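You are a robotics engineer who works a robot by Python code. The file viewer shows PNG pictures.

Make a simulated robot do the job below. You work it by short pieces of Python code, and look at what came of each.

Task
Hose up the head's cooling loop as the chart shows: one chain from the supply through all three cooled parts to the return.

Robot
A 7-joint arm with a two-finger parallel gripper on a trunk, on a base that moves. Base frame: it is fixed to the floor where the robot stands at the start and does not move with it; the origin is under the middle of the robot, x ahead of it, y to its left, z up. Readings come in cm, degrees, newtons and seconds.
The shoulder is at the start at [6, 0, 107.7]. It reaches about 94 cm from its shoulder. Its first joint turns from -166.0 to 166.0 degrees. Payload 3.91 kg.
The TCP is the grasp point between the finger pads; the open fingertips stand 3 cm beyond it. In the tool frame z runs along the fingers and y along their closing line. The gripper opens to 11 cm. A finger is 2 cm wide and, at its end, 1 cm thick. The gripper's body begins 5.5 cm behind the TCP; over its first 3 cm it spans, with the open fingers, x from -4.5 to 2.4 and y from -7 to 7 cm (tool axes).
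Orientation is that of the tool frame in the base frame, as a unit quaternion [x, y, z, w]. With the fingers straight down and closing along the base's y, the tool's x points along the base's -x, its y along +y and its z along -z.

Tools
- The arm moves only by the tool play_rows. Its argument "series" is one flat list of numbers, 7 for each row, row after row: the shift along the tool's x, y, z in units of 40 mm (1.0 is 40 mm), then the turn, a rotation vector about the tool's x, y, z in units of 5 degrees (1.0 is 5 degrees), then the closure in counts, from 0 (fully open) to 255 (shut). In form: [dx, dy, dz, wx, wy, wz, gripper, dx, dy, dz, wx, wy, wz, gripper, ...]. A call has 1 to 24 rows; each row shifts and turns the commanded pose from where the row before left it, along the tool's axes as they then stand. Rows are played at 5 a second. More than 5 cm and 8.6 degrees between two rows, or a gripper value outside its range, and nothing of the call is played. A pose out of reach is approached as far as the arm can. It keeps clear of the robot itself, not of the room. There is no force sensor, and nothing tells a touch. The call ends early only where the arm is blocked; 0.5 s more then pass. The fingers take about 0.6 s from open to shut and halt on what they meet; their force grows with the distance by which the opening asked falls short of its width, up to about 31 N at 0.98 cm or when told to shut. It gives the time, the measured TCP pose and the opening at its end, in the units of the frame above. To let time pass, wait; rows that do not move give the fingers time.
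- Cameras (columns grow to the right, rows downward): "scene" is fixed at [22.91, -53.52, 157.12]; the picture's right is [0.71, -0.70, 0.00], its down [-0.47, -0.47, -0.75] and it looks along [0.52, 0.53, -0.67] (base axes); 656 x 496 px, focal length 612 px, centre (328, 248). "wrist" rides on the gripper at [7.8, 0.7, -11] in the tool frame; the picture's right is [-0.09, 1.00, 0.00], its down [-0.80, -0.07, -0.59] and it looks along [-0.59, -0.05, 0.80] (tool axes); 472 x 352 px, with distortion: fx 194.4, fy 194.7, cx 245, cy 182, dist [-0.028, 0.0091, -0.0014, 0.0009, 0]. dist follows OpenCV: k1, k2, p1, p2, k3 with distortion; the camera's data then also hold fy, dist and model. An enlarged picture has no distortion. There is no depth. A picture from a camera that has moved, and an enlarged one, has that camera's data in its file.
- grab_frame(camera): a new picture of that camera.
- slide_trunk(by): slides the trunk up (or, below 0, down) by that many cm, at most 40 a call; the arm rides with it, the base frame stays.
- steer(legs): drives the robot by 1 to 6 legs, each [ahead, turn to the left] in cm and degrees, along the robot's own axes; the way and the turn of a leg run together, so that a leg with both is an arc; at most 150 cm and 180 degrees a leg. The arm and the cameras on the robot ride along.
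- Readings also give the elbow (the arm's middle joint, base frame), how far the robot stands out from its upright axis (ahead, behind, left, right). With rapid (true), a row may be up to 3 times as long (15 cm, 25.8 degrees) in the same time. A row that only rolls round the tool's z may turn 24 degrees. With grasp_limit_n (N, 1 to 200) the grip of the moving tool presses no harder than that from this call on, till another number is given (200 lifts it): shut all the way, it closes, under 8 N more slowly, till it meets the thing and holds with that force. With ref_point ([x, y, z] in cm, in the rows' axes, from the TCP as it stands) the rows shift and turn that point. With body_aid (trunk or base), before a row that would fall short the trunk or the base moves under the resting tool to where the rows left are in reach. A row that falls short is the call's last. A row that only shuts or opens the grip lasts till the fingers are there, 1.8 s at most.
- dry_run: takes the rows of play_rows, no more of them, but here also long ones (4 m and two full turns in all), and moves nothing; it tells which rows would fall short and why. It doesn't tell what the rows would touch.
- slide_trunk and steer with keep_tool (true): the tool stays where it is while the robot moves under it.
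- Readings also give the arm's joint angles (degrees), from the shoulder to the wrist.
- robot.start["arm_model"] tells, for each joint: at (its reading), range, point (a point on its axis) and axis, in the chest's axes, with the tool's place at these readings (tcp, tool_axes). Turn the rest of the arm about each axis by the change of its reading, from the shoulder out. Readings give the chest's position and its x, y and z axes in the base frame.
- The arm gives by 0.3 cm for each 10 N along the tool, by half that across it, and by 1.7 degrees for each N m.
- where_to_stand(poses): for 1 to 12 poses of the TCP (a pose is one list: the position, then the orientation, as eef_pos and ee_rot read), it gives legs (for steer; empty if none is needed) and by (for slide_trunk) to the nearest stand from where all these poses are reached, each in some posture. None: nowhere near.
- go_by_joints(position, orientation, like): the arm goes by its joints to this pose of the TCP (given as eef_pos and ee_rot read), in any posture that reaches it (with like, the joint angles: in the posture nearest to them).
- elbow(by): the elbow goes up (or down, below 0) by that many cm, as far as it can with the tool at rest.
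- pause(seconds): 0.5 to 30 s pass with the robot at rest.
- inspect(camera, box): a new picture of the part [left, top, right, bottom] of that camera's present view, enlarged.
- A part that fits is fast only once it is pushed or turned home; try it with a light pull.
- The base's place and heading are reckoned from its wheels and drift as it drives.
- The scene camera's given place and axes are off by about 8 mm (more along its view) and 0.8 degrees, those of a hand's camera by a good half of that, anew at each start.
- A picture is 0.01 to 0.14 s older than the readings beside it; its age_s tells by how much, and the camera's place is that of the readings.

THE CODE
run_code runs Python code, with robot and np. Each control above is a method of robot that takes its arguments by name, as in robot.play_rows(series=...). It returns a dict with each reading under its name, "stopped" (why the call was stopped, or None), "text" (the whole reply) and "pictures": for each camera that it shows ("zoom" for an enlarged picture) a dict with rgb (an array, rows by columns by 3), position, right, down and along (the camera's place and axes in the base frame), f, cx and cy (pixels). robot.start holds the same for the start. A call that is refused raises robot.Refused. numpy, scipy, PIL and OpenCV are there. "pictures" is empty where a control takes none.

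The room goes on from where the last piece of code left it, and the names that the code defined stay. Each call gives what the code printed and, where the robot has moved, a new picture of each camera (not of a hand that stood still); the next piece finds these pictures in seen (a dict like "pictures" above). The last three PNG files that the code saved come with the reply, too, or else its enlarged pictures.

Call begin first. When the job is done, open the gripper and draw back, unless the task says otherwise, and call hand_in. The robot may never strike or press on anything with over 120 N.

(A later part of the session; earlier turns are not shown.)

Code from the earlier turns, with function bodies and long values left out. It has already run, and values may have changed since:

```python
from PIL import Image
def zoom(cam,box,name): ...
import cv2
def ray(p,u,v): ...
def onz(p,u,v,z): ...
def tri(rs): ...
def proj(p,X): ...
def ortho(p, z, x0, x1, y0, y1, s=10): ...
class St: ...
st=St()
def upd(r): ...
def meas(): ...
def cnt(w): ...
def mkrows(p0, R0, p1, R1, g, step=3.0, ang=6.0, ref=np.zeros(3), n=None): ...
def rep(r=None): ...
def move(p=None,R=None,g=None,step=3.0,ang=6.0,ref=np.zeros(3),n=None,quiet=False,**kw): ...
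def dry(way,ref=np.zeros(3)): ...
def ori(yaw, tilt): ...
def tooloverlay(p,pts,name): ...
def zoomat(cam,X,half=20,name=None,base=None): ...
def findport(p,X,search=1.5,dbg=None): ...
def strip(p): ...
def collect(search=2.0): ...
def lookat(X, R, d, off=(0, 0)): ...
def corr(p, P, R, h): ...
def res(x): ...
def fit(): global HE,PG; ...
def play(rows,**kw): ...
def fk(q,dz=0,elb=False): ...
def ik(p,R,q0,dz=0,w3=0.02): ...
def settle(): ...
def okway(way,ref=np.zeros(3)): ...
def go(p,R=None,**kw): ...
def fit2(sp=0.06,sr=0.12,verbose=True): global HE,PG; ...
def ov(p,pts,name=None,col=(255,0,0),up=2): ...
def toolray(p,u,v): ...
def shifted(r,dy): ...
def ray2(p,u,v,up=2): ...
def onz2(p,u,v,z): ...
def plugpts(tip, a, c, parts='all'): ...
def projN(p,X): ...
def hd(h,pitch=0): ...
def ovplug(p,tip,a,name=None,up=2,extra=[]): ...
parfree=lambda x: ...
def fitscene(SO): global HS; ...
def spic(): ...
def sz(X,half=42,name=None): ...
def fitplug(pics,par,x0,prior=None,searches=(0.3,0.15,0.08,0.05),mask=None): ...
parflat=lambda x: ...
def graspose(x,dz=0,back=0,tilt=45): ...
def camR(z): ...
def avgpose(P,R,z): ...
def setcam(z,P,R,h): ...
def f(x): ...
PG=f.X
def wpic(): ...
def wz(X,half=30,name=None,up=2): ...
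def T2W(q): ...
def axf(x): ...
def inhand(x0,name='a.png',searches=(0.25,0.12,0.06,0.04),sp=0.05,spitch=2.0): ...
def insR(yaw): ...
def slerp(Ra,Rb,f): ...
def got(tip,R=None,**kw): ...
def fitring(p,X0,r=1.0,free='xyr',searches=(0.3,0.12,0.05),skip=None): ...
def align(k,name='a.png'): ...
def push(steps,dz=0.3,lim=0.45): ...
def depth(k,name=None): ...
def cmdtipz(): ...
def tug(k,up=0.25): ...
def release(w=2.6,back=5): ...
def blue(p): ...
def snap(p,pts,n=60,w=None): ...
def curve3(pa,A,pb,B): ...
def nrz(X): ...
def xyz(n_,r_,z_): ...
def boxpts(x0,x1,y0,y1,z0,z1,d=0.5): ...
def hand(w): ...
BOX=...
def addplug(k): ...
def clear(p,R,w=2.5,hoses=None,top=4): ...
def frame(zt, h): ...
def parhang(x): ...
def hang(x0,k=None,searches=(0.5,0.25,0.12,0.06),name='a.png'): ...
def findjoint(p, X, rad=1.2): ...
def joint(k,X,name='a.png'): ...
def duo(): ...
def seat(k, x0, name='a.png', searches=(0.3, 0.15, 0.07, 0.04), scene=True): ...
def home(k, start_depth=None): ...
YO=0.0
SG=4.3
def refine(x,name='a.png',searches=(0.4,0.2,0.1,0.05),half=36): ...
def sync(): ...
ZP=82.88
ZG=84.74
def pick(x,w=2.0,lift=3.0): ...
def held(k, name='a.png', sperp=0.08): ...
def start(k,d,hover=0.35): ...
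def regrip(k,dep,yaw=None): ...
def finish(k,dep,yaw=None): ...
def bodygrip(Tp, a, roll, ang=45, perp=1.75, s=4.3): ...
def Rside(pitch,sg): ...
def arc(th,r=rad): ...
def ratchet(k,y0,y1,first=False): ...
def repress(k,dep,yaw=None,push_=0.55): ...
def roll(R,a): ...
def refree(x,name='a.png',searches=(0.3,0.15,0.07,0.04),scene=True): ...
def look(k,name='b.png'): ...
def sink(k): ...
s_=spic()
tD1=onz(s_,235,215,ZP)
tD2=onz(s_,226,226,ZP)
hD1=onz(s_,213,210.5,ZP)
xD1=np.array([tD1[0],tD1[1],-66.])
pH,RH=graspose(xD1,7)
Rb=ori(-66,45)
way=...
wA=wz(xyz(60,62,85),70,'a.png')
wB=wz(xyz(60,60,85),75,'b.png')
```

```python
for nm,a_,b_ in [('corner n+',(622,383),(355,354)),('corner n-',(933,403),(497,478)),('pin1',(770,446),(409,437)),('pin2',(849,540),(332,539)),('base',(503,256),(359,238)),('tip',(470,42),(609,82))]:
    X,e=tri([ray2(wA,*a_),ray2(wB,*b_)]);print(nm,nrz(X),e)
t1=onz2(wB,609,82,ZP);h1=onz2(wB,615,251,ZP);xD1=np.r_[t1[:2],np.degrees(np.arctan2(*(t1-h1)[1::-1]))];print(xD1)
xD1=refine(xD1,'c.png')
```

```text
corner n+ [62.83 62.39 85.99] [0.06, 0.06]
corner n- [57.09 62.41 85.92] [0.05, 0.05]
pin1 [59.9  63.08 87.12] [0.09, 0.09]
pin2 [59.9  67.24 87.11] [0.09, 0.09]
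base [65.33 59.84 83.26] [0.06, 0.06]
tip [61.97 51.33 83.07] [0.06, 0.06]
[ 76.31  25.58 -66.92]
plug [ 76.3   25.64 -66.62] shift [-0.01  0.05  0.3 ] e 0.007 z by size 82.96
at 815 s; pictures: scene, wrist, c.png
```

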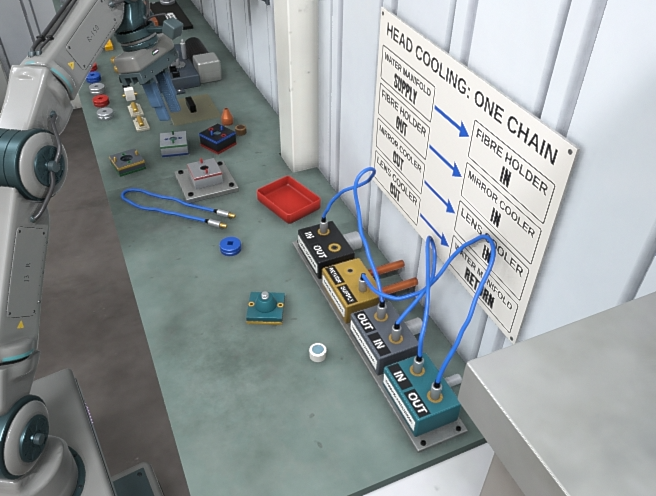

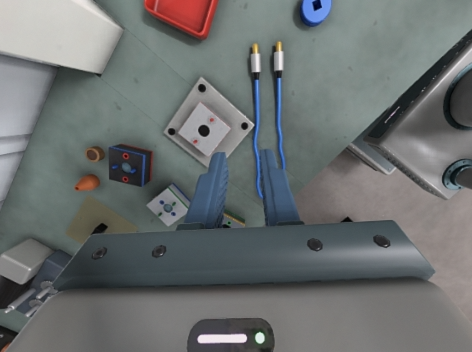

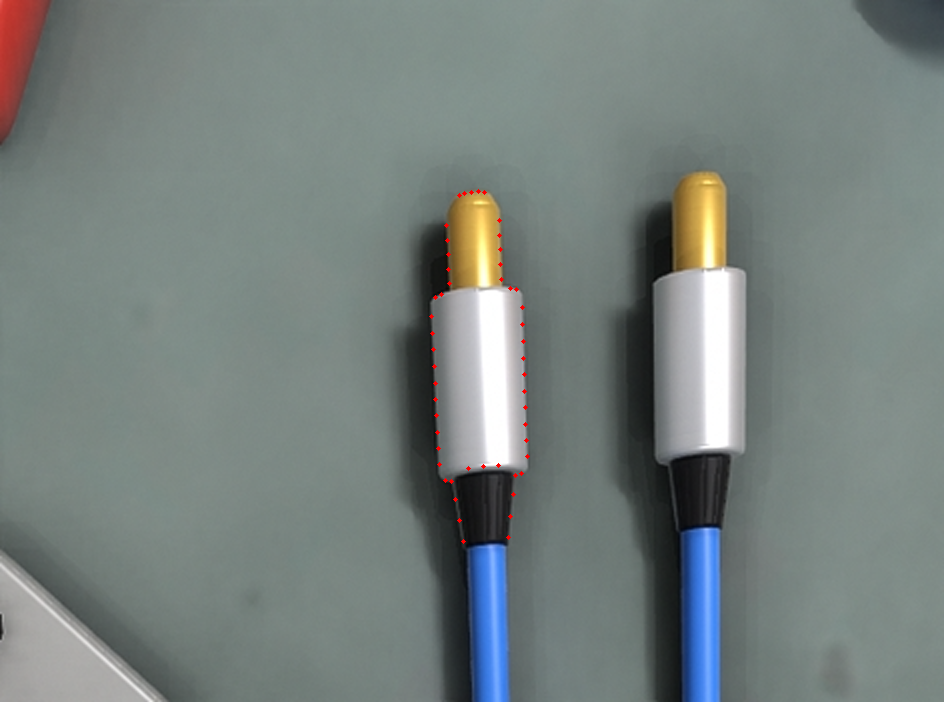

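```python
BOX['mounttop']=(57,62.9,62.3,68.2,82,86.05);BOX['pin1']=(59.5,60.3,62.7,63.5,82,87.2);BOX['pin2']=(59.5,60.3,66.8,67.6,82,87.2);BOX['mount']=(54.4,65.4,59.8,71,82,83.3)
print(SG,YO,ZG,ZP)
def steep(x,tilt=25,dz=0):
    R=ori(x[2]+180,-tilt);t=hd(x[2]);c=np.array([x[0],x[1],ZP])-t*2.5   # middle of the body
    low=np.sin(np.radians(tilt))*1+np.cos(np.radians(tilt))*2.8
    p=c-R.apply([0,0,2.2]);p[2]=82.25+low+dz
    return p,R
pS,RS=steep(xD1)
print(nrz(pS),clear(pS,RS,2.0,top=6))
x2=xD1.copy();x2[:2]+=4*hd(xD1[2])[:2]
print(clear(*graspose(x2),2.0,top=6))
print(okway([(pS+[0,0,5],RS),(pS,RS),(pS+4*hd(xD1[2]),RS),graspose(x2)]))
go(pS+[0,0,5],RS,g=cnt(2.0),quiet=True)
go(pS+[0,0,1.6],RS,step=1.2,quiet=True)
xD1=refine(xD1,'c.png');rep()
```

```text
4.3 0.0 84.74 82.88
[59.62 53.76 85.21] [('fing-bench', 0.05), ('body-pin1', 2.54), ('body-mounttop', 3.33), ('fing-mount', 3.94), ('fing-tray', 5.32), ('fing-mounttop', 5.42)]
[('fing-bench', -0.15), ('body-pin1', 2.42), ('body-mounttop', 2.62), ('fing-tray', 2.71), ('body-mount', 3.01), ('fing-puck', 3.75)]
True
plug [ 76.3   25.69 -66.68] shift [-0.01  0.05 -0.06] e 0.003 z by size 82.9
t 819.2 p [75.08 28.77 86.99] err [ 0.14 -0.01  0.18] rerr [ 0.25 -0.04 -0.05] open 2.02 q [-50.9, 25.7, -14.6, 83.2, -19.4, 72.6, -84.1] elb [39.55, 23.77, 112.91] stop None
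at 819 s; pictures: scene, wrist, c.png
```

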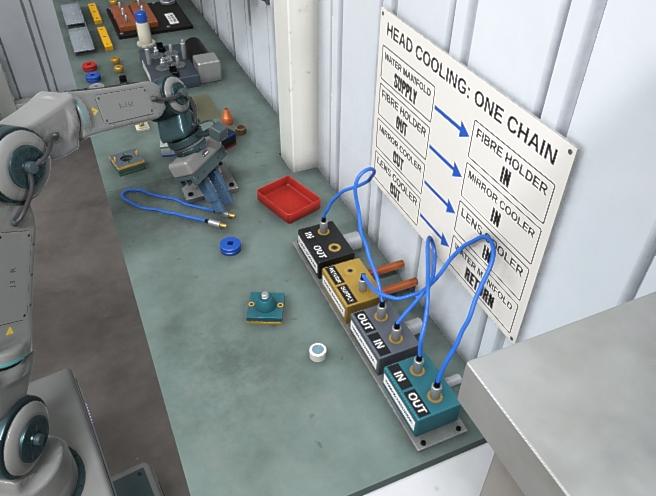

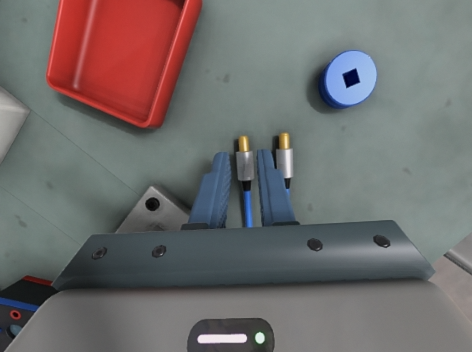

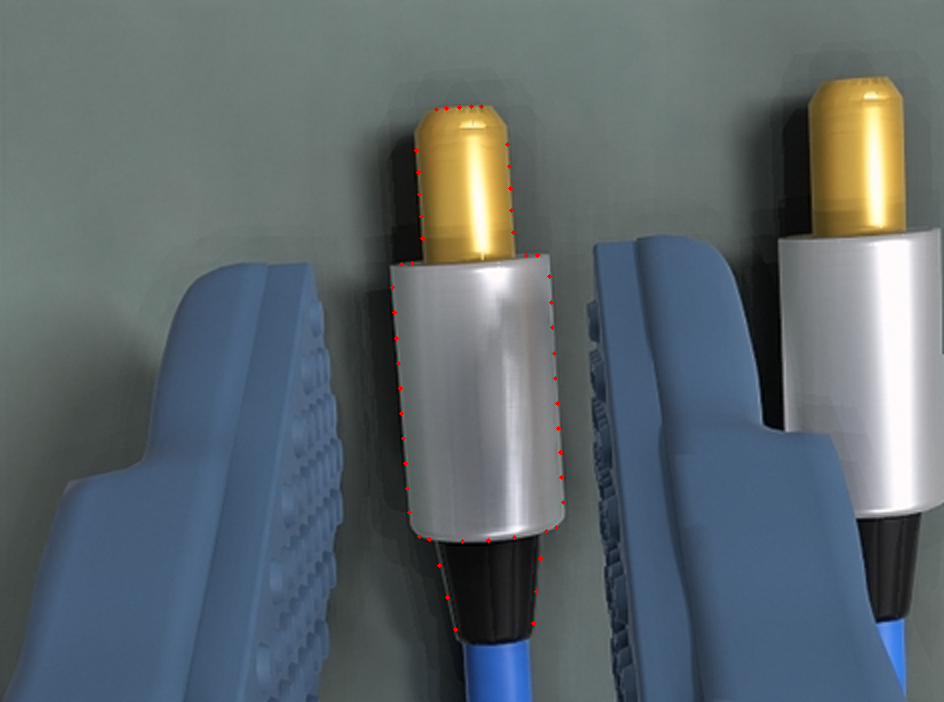

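```python
pS,RS=steep(xD1);sync()
go(pS+[0,0,-0.12],RS,step=0.6)
move(g=255)
move(st.p+[0,0,0.4],quiet=True)
move(st.p+4*hd(xD1[2]),step=0.8,quiet=True)
move(st.p-[0,0,0.4],quiet=True);settle();rep()
move(g=cnt(2.0),quiet=True)
move(st.p+[0,0,3],step=1.0,quiet=True)
x2=xD1.copy();x2[:2]+=4*hd(xD1[2])[:2]
xD1=refine(x2,'c.png')
sz(parflat(xD1)[0]+[-2,6,0],70,'a.png');print(clear(*graspose(xD1),2.0,top=6))
```

```text
t 820.9 p [74.84 28.96 85.12] err [-0.1   0.12  0.03] rerr [-0.1  -0.41 -0.17] open 2.03 q [-51.4, 26.3, -14.6, 85.4, -20.2, 70.1, -82.2] elb [39.67, 23.97, 112.58] stop None
t 821.9 p [74.81 28.99 85.11] err [-0.13  0.15  0.02] rerr [-0.31 -0.27 -0.12] open 1.24 q [-51.4, 26.4, -14.5, 85.3, -20.2, 70.3, -82.2] elb [39.67, 23.97, 112.58] stop None
t 825.1 p [76.47 25.3  85.03] err [-0.05  0.14 -0.06] rerr [-0.26 -0.41 -0.03] open 1.24 q [-49.0, 26.6, -17.2, 85.4, -19.1, 68.1, -87.0] elb [40.32, 23.62, 112.74] stop None
plug [ 77.95  22.09 -65.14] shift [0.07 0.08 1.53] e 0.003 z by size 82.89
[('fing-bench', -0.15), ('body-pin1', 2.3), ('body-mounttop', 2.58), ('fing-tray', 2.77), ('body-mount', 3.03), ('fing-puck', 3.83)]
at 828 s; pictures: scene, wrist, c.png, a.png
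```

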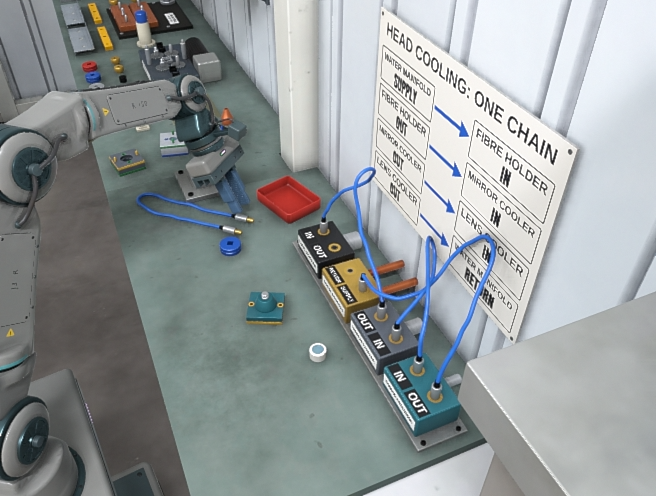

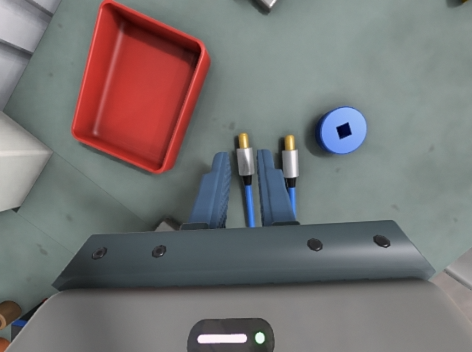

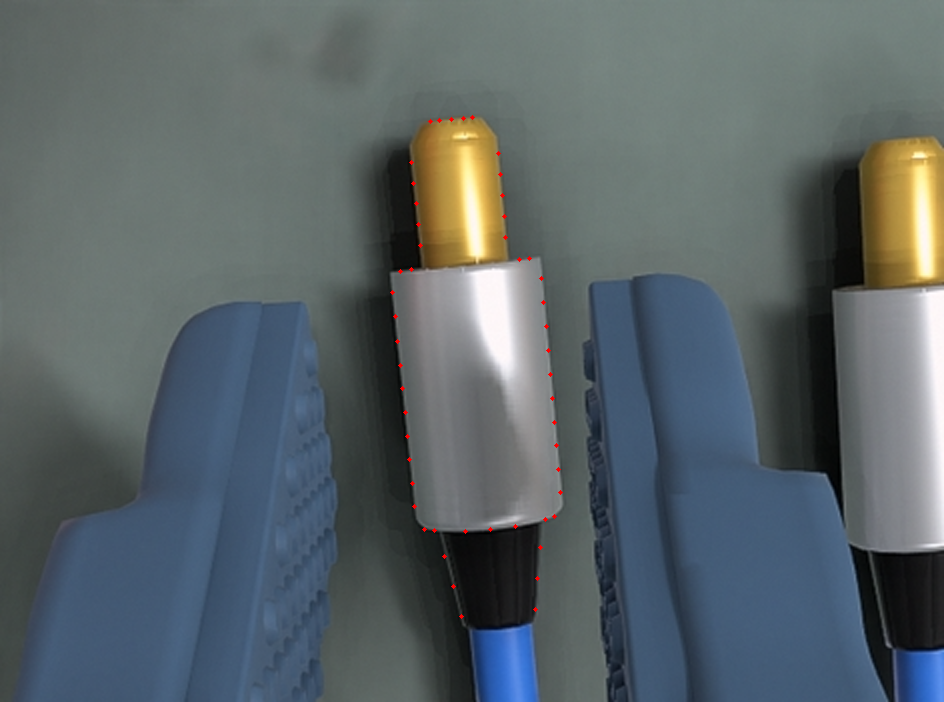

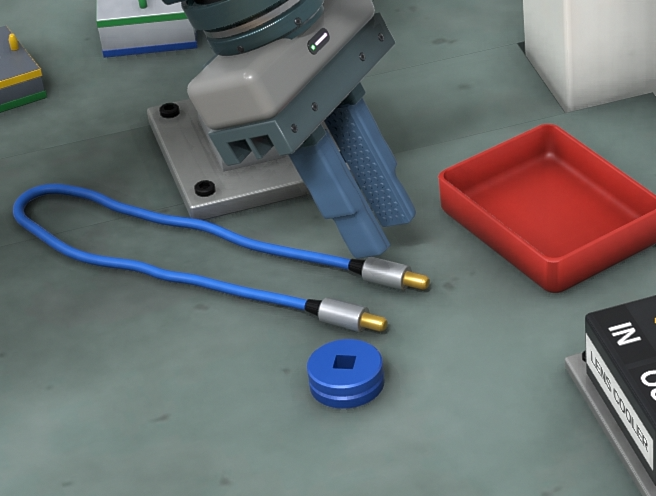

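```python
go(*graspose(xD1,3.5),quiet=True,ang=4)
r=pick(xD1)
sz(T2W(st.tip)+[-2,6,0],70,'b.png');rep()
```

```text
plug [ 77.94  22.11 -65.06] shift [-0.01  0.02  0.08] e 0.005 z by size 82.89
t 832.6 p [76.14 26.12 84.8 ] err [0.01 0.11 0.06] rerr [ 0.07 -0.14 -0.12] open 2.01 q [-58.6, 28.9, -20.9, 89.8, -38.0, 68.4, -73.0] elb [39.46, 26.94, 111.53] stop None
plug [ 77.97  22.12 -65.06] shift [0.03 0.01 0.  ] e 0.006 z by size 82.9
tip in tool [1.62 0.03 4.45] s 4.294126786857359 perp 2.0012617197462235
t 834.2 p [76.09 25.99 84.88] err [-0.04 -0.03  0.23] rerr [-0.11 -0.15 -0.05] open 1.23 q [-58.8, 29.0, -20.9, 89.8, -38.2, 68.6, -72.9] elb [39.22, 26.97, 111.69] stop None
t 835.6 p [76.23 25.92 87.56] err [ 0.1  -0.1  -0.09] rerr [-0.02 -0.2  -0.01] open 1.23 q [-58.4, 27.4, -20.6, 87.3, -37.9, 71.5, -75.4] elb [38.94, 26.1, 112.15] stop None
inhand [ 1.66  0.02  4.41 45.23  0.25] perp 1.96 s 4.28
t 836.1 p [76.22 25.92 87.55] err [ 0.09 -0.1  -0.1 ] rerr [-0.07 -0.17 -0.13] open 1.23 q [-58.4, 27.5, -20.6, 87.3, -37.9, 71.5, -75.4] elb [38.94, 26.1, 112.15] stop None
at 836 s; pictures: scene, wrist, c.png, a.png, b.png
```

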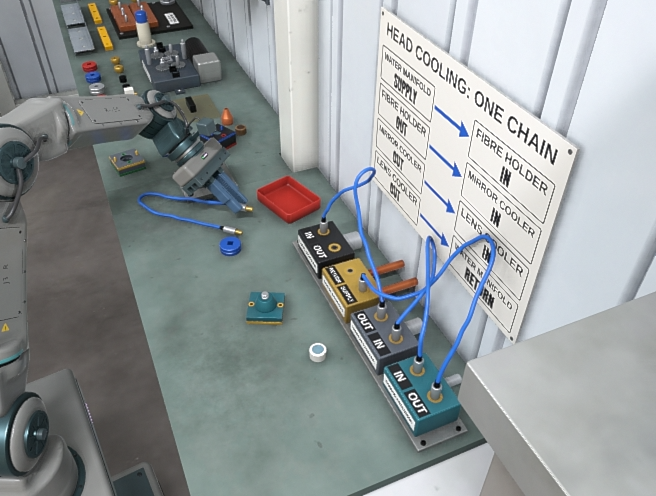

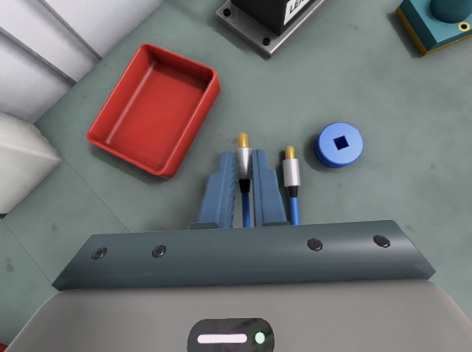

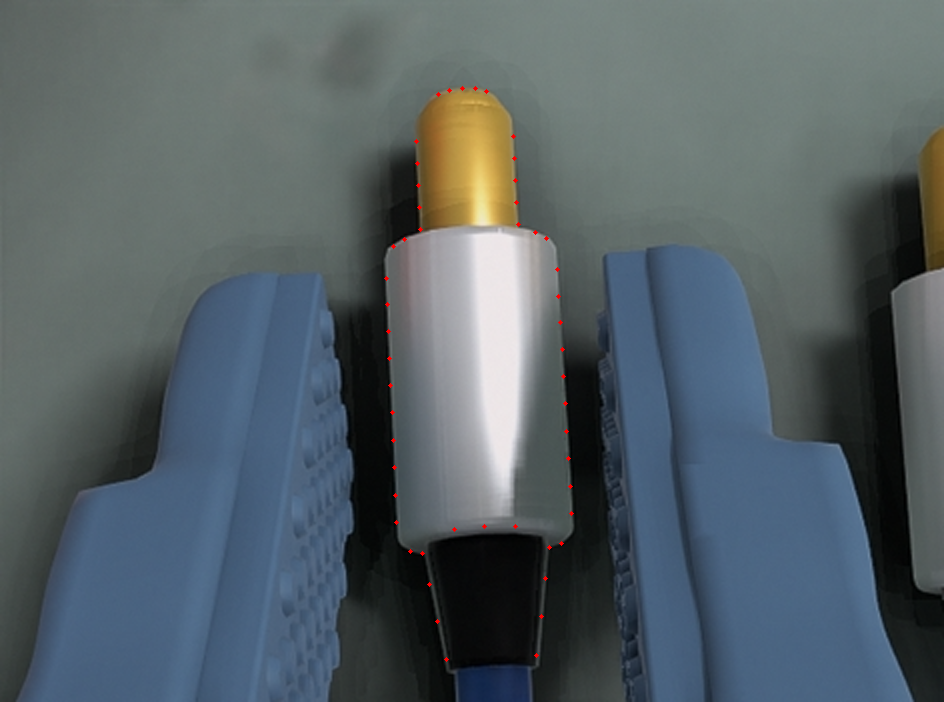

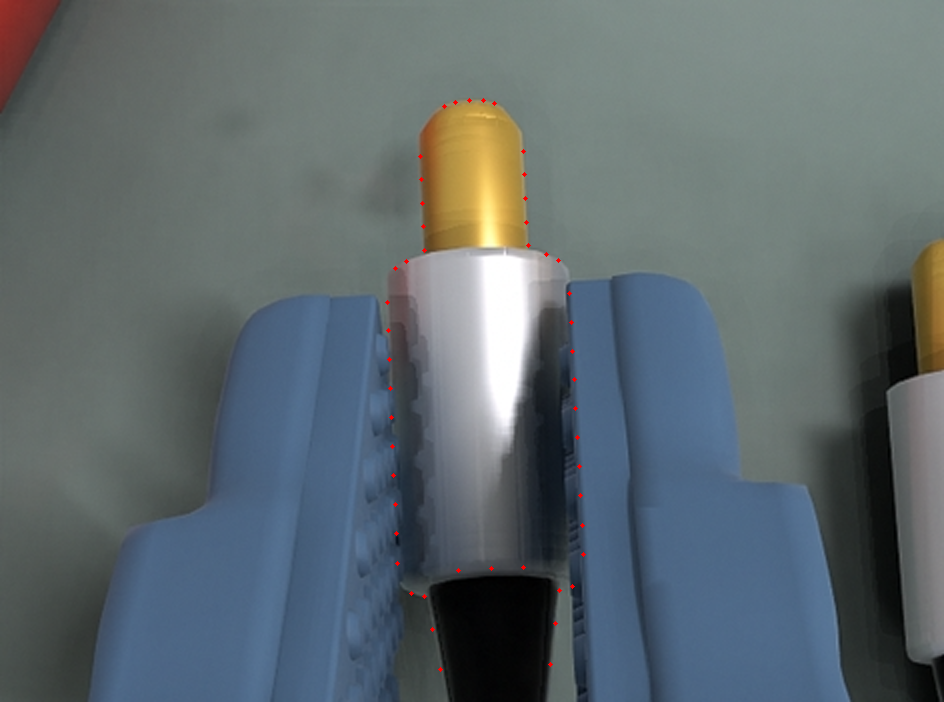

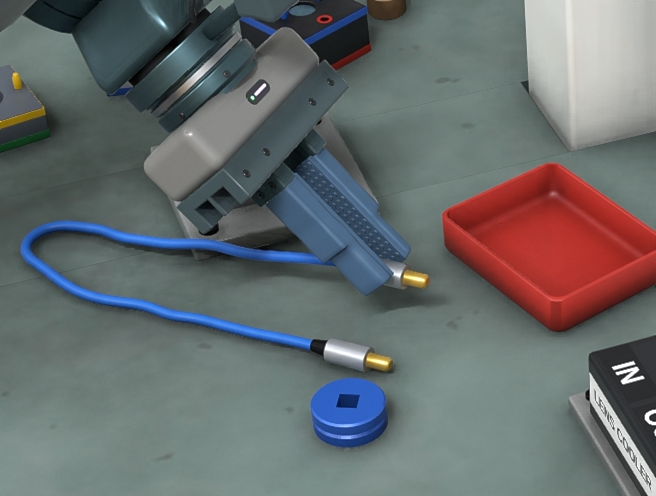

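```python
f_=hd(-65);l_=hd(25)
go(st.p-2.5*f_+0.5*l_+[0,0,7],step=1.5,quiet=True)
upd(robot.slide_trunk(by=7));sync()
sz(xyz(56,54,90),80,'a.png')
go(st.p-1.0*f_+[0,0,1],step=1.0,quiet=True)
upd(robot.slide_trunk(by=7));sync();rep()
sz(xyz(56,54,93),80,'b.png');print(nrz(st.p),st.r['chest position'])
```

```text
t 842.2 p [ 75.15  29.51 109.5 ] err [ 0.03  0.12 -0.06] rerr [-0.04 -0.03 -0.04] open 1.23 q [-61.5, 26.3, -21.2, 75.7, -36.0, 83.4, -81.7] elb [37.55, 26.38, 126.77] stop None
[ 59.57  54.39 109.56] [17.34, 14.47, 94.29]
at 842 s; pictures: scene, wrist, a.png, b.png
```

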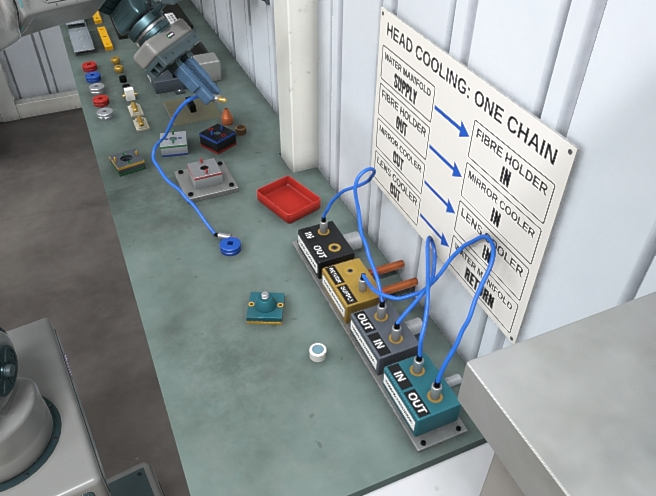

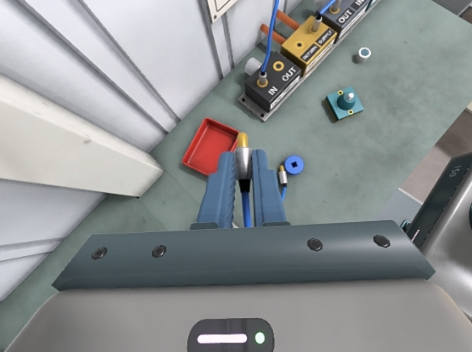

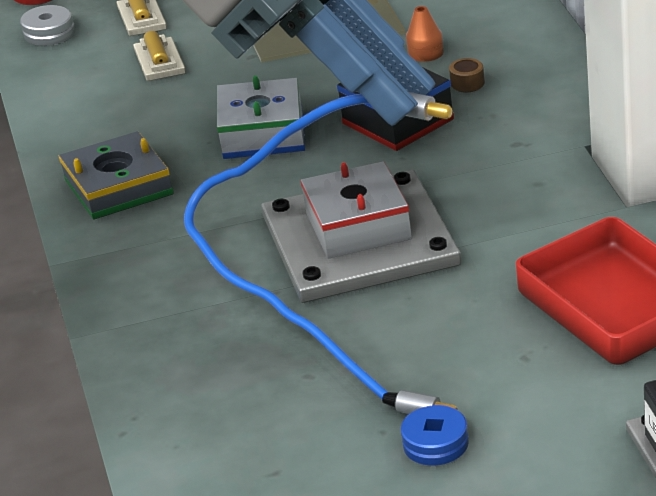

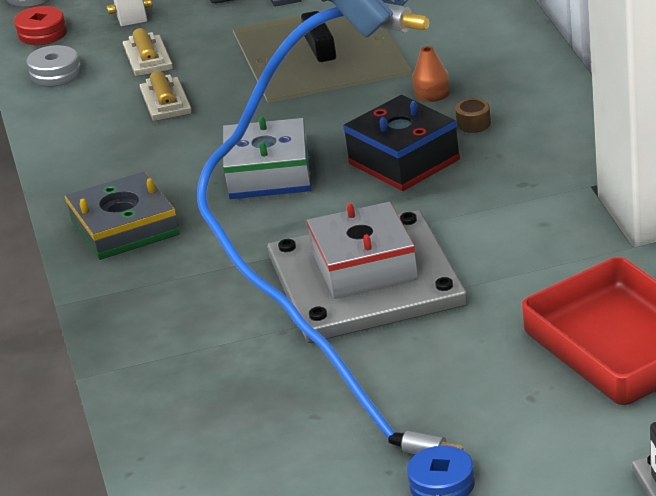

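```python
go(st.p-2.0*f_+1.0*l_+[0,0,3],step=0.7,quiet=True);settle()
sz(xyz(56,52,88),60,'a.png')
upd(robot.slide_trunk(by=5));sync()
sz(xyz(56,52,88),60,'b.png');print(nrz(st.p),st.r['chest position'])
```

```text
[ 58.82  56.49 117.7 ] [17.38, 14.37, 99.13]
at 846 s; pictures: scene, wrist, a.png, b.png
```

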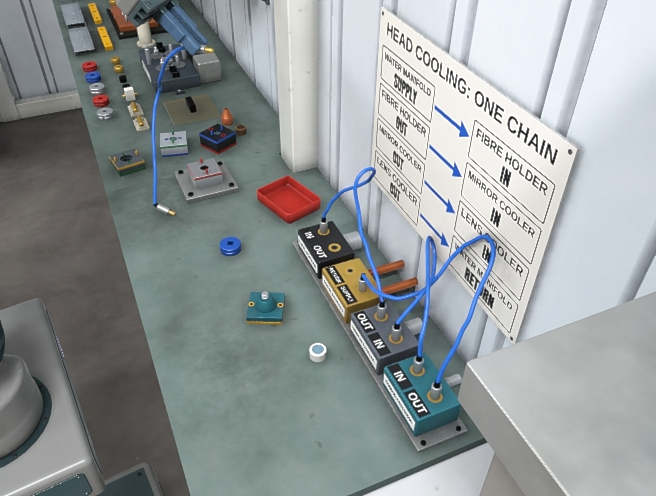

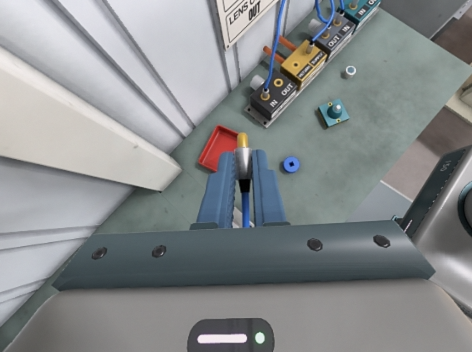

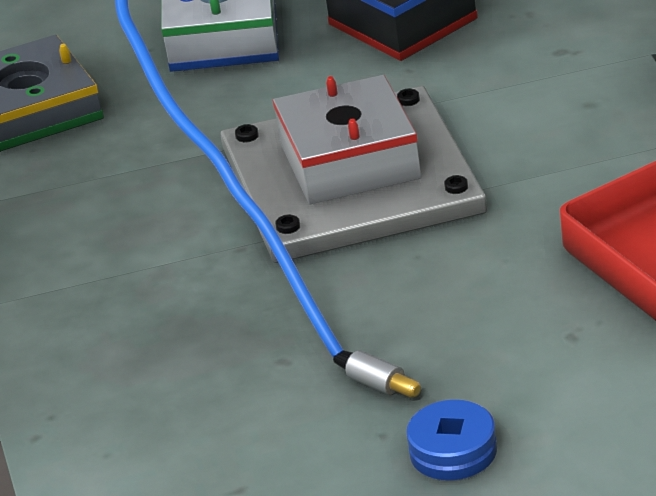

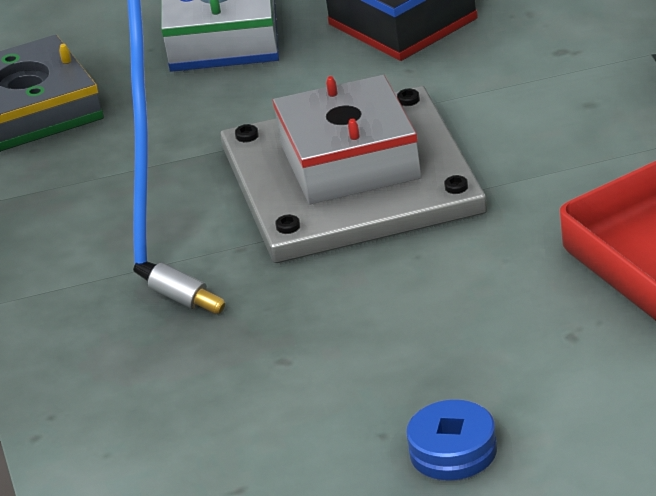

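```python
upd(robot.slide_trunk(by=12));sync();upd(robot.pause(seconds=1))
Rp=st.R
way=[(xyz(58,54,131),roll(Rp,45)),(xyz(58,45,130),roll(Rp,90)),(xyz(58,38,128),roll(Rp,135)),(xyz(56,32,122),insR(-50))]
print(okway(way))
for p_,R_ in way: print(nrz(p_),clear(p_,R_,1.4))
go(*way[0],step=1.0,ang=4,quiet=True);upd(robot.pause(seconds=1));rep()
```

```text
True
[ 58.  54. 131.] [('body-pillar', 15.37), ('fing-pillar', 15.93), ('fing-wall', 23.04), ('body-wall', 23.37)]
[ 58.  45. 130.] [('body-pillar', 19.06), ('fing-pillar', 21.52), ('fing-wall', 23.04), ('body-wall', 24.09)]
[ 58.  38. 128.] [('body-pillar', 22.03), ('fing-wall', 23.5), ('body-wall', 25.14), ('fing-pillar', 25.34)]
[ 56.  32. 122.] [('fing-wall', 24.85), ('body-wall', 27.02), ('body-pillar', 28.08), ('fing-pillar', 31.37)]
t 854.7 p [ 73.4   29.7  131.02] err [-0.11  0.11  0.02] rerr [ 0.13  0.22 -0.27] open 1.23 q [-66.5, 24.7, -27.2, 71.9, -33.7, 88.1, -40.9] elb [36.09, 26.71, 144.39] stop None
at 855 s; pictures: scene, wrist
```

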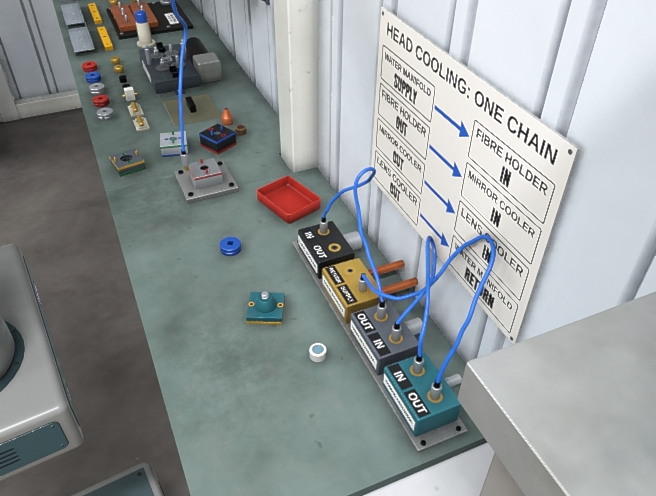

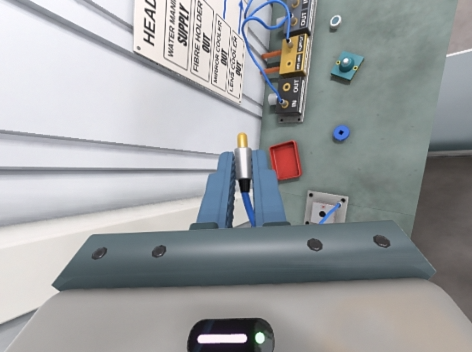

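```python
for p_,R_ in way[1:]: go(p_,R_,step=1.2,ang=4,quiet=True)
upd(robot.pause(seconds=1.5));rep()
inhand(st.ih,'a.png')
Image.fromarray(cv2.resize(wpic()['rgb'],None,fx=2,fy=2,interpolation=cv2.INTER_CUBIC)).save('b.png')
Image.fromarray(cv2.resize(spic()['rgb'],None,fx=2,fy=2,interpolation=cv2.INTER_CUBIC)).save('c.png')
```

```text
t 866.4 p [ 63.74   9.87 121.92] err [-0.01  0.1  -0.08] rerr [0.33 0.26 0.26] open 1.23 q [-75.3, -8.6, -42.1, 123.9, -58.1, 58.9, 98.4] elb [23.94, 9.29, 149.28] stop None
inhand [ 1.66 -0.01  4.43 45.07 -0.27] perp 1.96 s 4.31
at 868 s; pictures: scene, wrist, a.png, b.png, c.png
```

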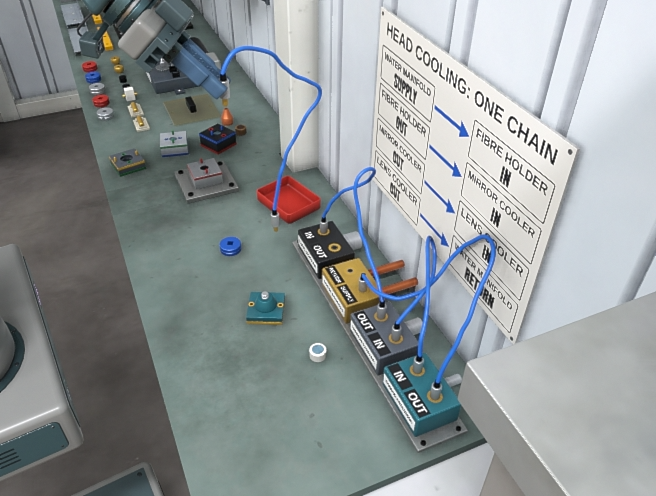

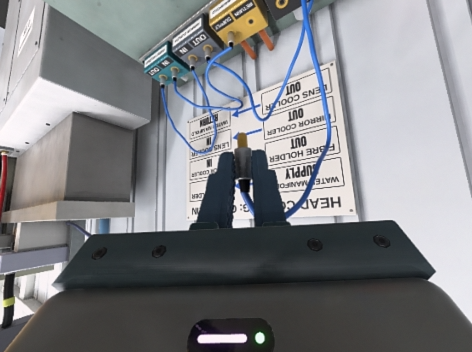

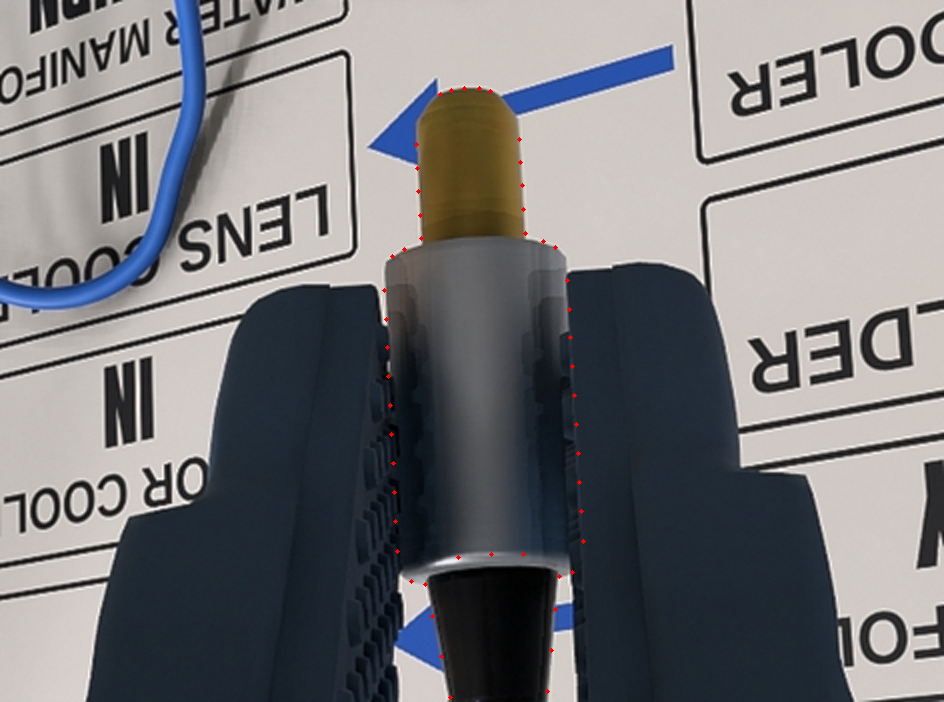

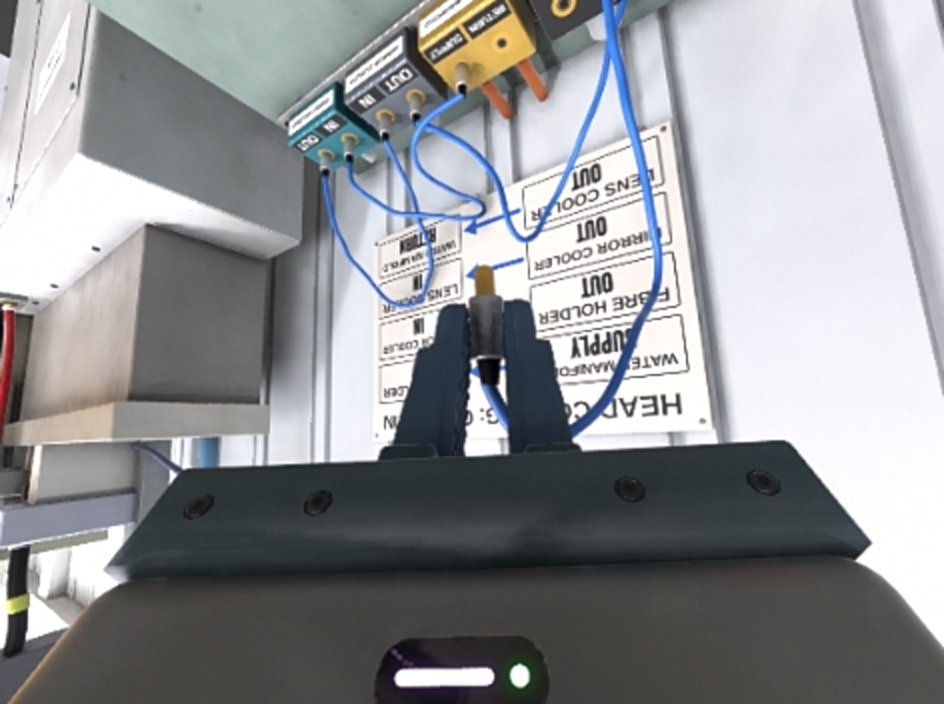

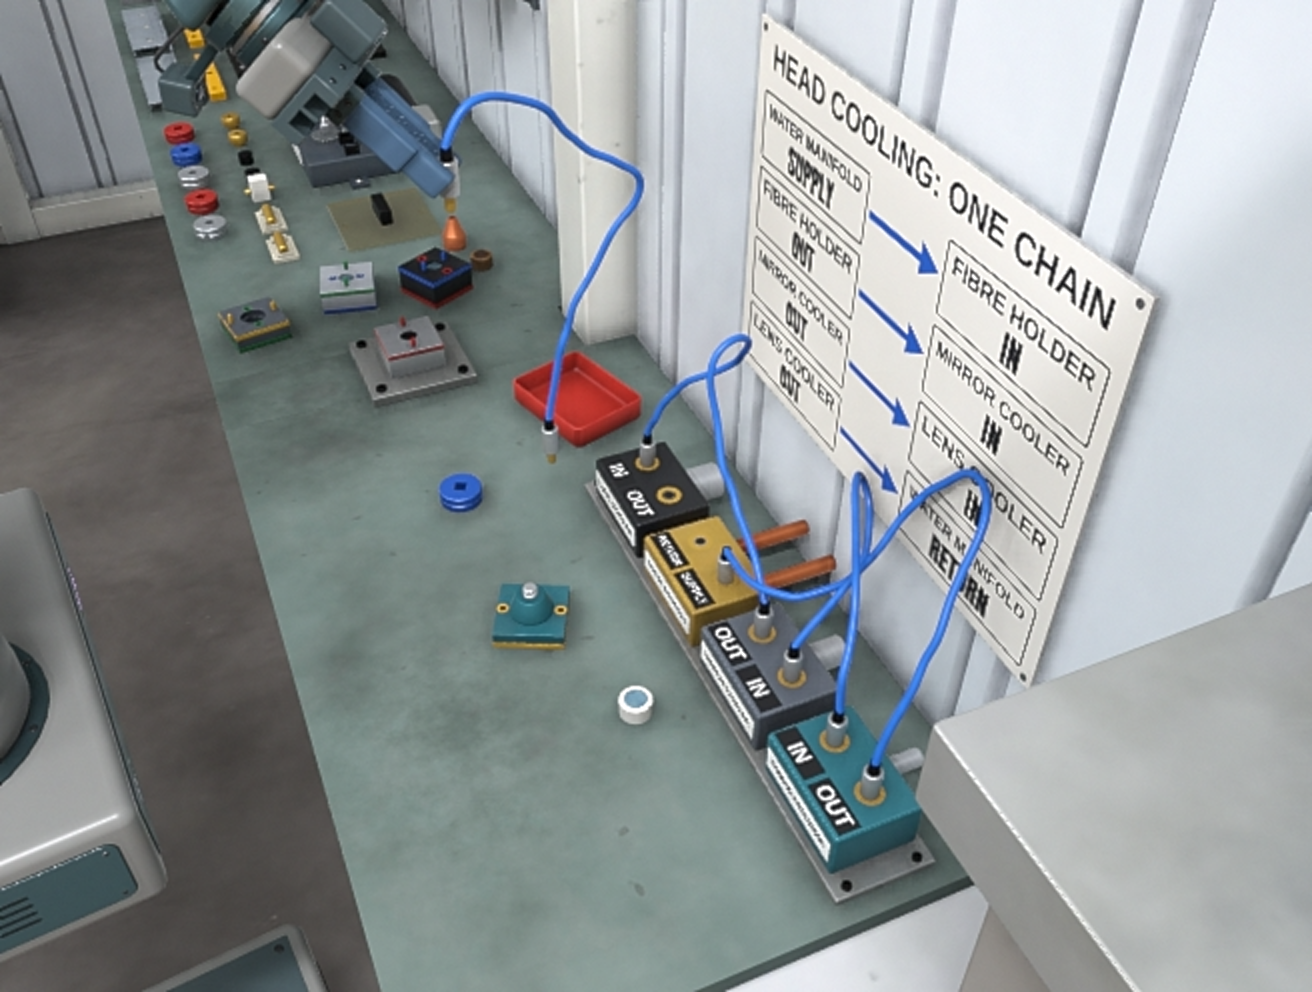

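```python
w_=wpic();s_=spic()
B_=snap(w_,[(290,214),(308,190),(323,160),(329,135),(325,100),(317,65),(309,35),(304,3)],n=60,w=3)
A_=snap(s_,[(319,97),(306,117),(297,136),(287,157),(279,180),(275,208)],n=14,w=3)
C_=curve3(s_,A_,w_,B_);print(np.c_[nrz(C_[:,:3]),C_[:,3]].round(2))
print('held tip',nrz(T2W(st.tip)))
o,d=ray(s_,275.7,231)
for z in (88,90,92,94,96,98): print(z,nrz(o+d*(z-o[2])/d[2]))
o,d=ray(s_,274.5,212)
for z in (94,96,98,100,102): print('hinge',z,nrz(o+d*(z-o[2])/d[2]))
```

```text
[[ 73.39  35.41 113.84   0.01]
 [ 72.74  35.7  112.46   0.  ]
 [ 71.78  35.85 111.37   0.01]
 [ 70.98  35.9  110.17   0.01]
 [ 70.24  35.88 108.9    0.01]
 [ 69.48  35.82 107.62   0.  ]
 [ 68.65  35.75 106.38   0.01]
 [ 67.88  35.66 105.1    0.  ]
 [ 67.28  35.56 103.62   0.01]
 [ 66.67  35.5  102.15   0.01]
 [ 66.25  35.51 100.46   0.01]
 [ 66.02  35.48  98.99   0.25]
 [ 66.03  35.23  97.96   0.93]
 [ 66.03  34.96  96.94   1.62]]
held tip [ 57.68  31.09 117.59]
88 [65.88 38.   88.  ]
90 [65.17 35.71 90.  ]
92 [64.45 33.42 92.  ]
94 [63.74 31.12 94.  ]
96 [63.03 28.83 96.  ]
98 [62.31 26.53 98.  ]
hinge 94 [65.27 35.9  94.  ]
hinge 96 [64.51 33.46 96.  ]
hinge 98 [63.74 31.01 98.  ]
hinge 100 [ 62.98  28.57 100.  ]
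hinge 102 [ 62.22  26.13 102.  ]
at 868 s; pictures: none, as the robot has not moved
```

```python
got(xyz(55.3,29.3,115),insR(-50),step=0.7,quiet=True)
upd(robot.slide_trunk(by=-26,keep_tool=True));print(st.r['stopped']);sync();rep();print(nrz(T2W(st.tip)))
got(xyz(55.3,29.3,111),insR(-50),step=0.7,quiet=True);upd(robot.pause(seconds=1))
sz(xyz(64,32,90),70,'a.png')
got(xyz(56,29.3,107),step=0.7,quiet=True);settle()
sz(xyz(64,32,90),70,'b.png');rep()
```

```text
None
t 874.0 p [ 60.8    9.25 119.35] err [-0.03  0.03  0.03] rerr [-0.02  0.   -0.06] open 1.23 q [-77.9, -16.1, -34.4, 90.9, -53.1, 90.1, 73.0] elb [21.83, 5.09, 122.6] stop None
[ 55.2   29.5  115.02]
t 878.8 p [ 61.5    8.72 111.27] err [-0.02 -0.03 -0.04] rerr [ 0.33  0.01 -0.11] open 1.23 q [-76.0, -18.0, -35.3, 105.4, -54.6, 80.7, 82.0] elb [21.01, 4.04, 122.21] stop None
at 879 s; pictures: scene, wrist, a.png, b.png
```

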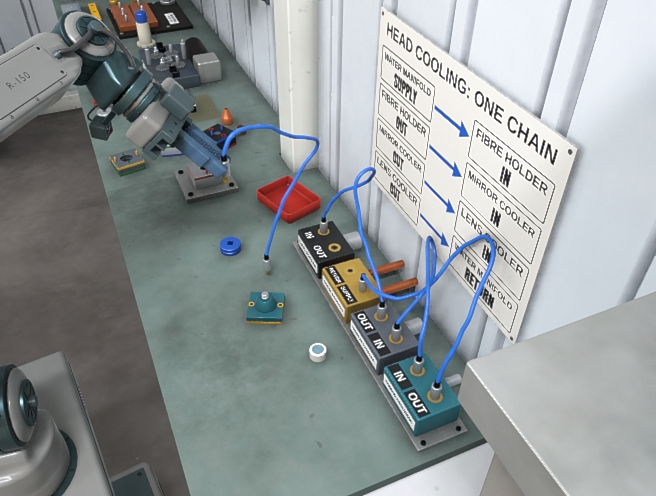

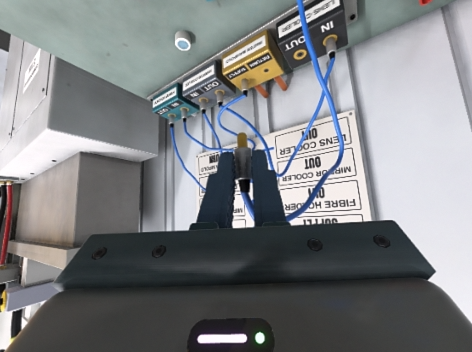

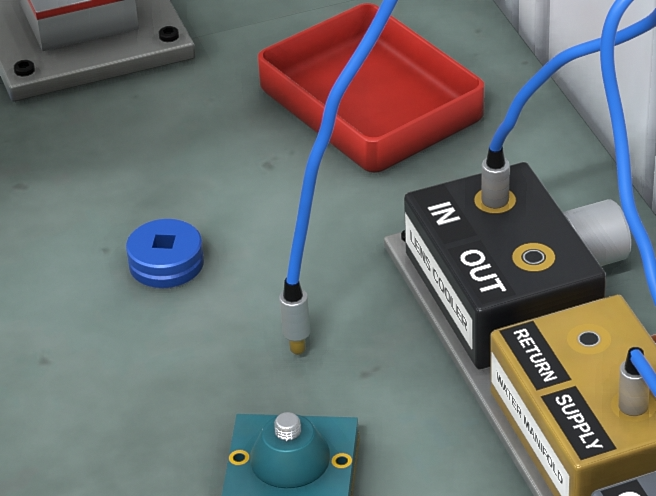

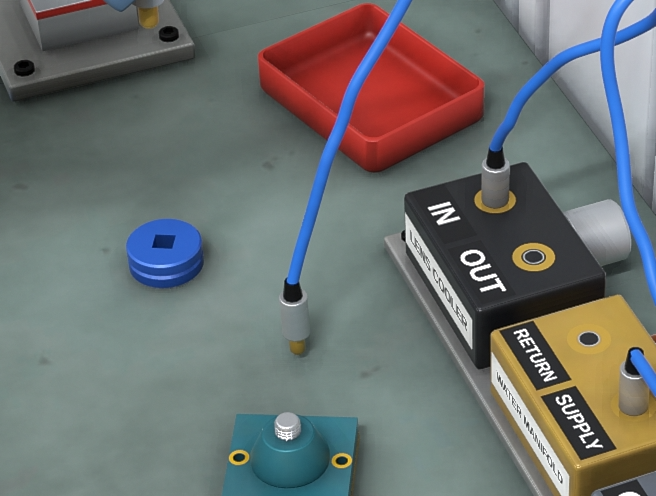

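```python
print(nrz(onz(spic(),269,274,82.2)))
got(xyz(62,29,107),step=0.8,quiet=True);settle()
sz(xyz(66,32,90),70,'a.png')
got(xyz(66,27.5,100),step=0.8,quiet=True);settle()
sz(xyz(68,32,93),90,'b.png');rep()
```

```text
[62.77 33.92 82.2 ]
t 884.4 p [ 70.37   3.41 104.21] err [ 0.16 -0.07 -0.1 ] rerr [ 0.33  0.01 -0.11] open 1.23 q [-71.9, -2.3, -53.4, 104.9, -46.0, 55.4, 73.9] elb [26.11, 12.04, 123.42] stop None
at 884 s; pictures: scene, wrist, a.png, b.png
```

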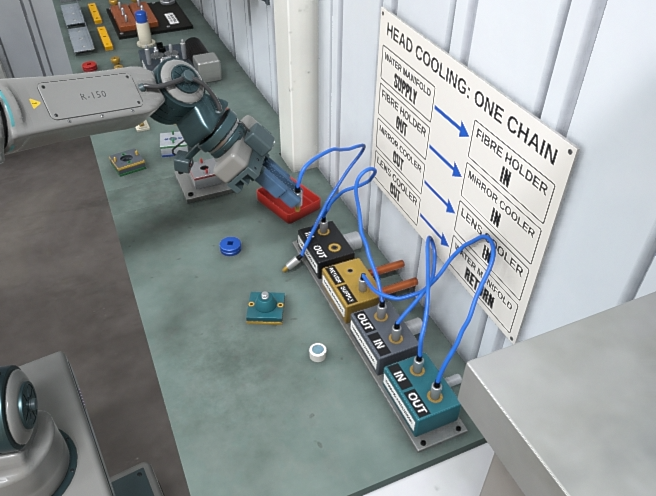

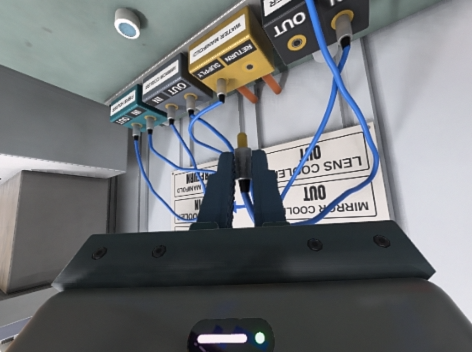

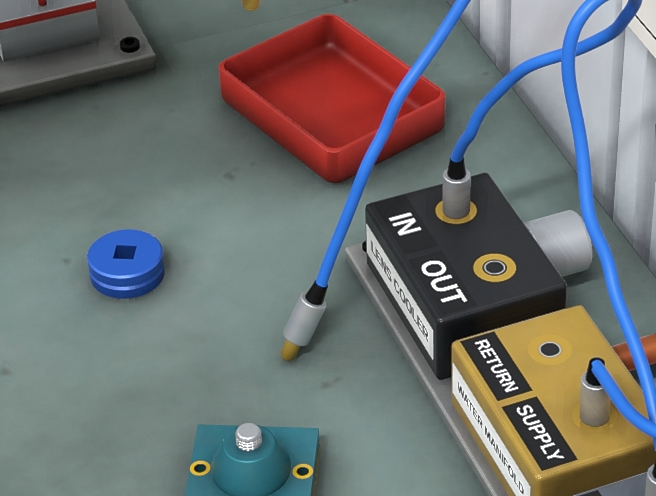

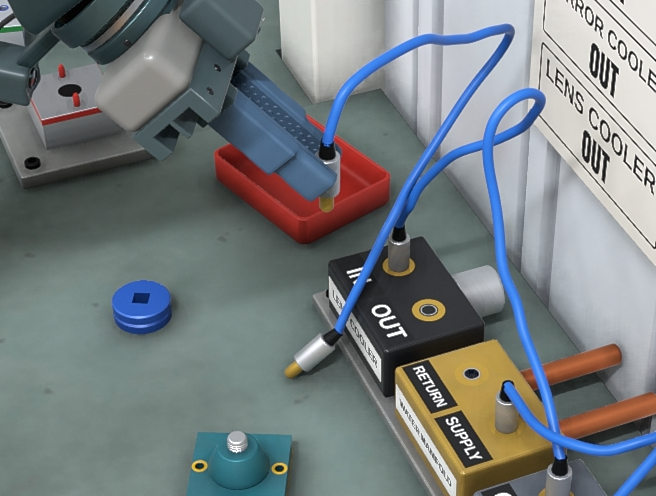

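```python
R_=insR(-50);print(clear(PG['RE']+[0,0,0.8]-R_.apply(st.tip),R_,1.4,top=6));print(clear(PG['RE']+[0,0,-1.3]-R_.apply(st.tip),R_,2.6,top=6))
got(xyz(67.5,26,93),step=0.8,quiet=True);settle()
sz(xyz(70,30,93),80,'a.png')
got(xyz(71.5,24.6,89.5),step=0.7,quiet=True)
got(PG['RE']+[0,0,1.0],step=0.6,quiet=True);settle()
sz(xyz(70,30,93),80,'c.png');rep()
sync();look('RE','b.png')
```

```text
[('fing-plugSU', 2.3), ('fing-blkSU', 2.41), ('fing-blkLO', 3.29), ('body-plugLI', 4.81), ('cam-tealtop', 6.19), ('fing-plate', 6.59)]
[('fing-blkSU', 0.31), ('fing-blkLO', 1.67), ('fing-plugSU', 1.78), ('body-plugLI', 3.65), ('fing-plate', 4.49), ('cam-tealtop', 4.79)]
t 891.3 p [76.57 -2.5  92.21] err [-0.02 -0.11 -0.17] rerr [ 0.17 -0.08 -0.17] open 1.24 q [-52.1, 19.3, -52.3, 107.6, -28.4, 27.7, 63.6] elb [36.49, 19.56, 120.18] stop None
tip-port [ 0.02 -0.16  0.87] ring off [-0.08 -0.12  0.  ] err [0. 0. 0.]
at 892 s; pictures: scene, wrist, a.png, c.png, b.png
```

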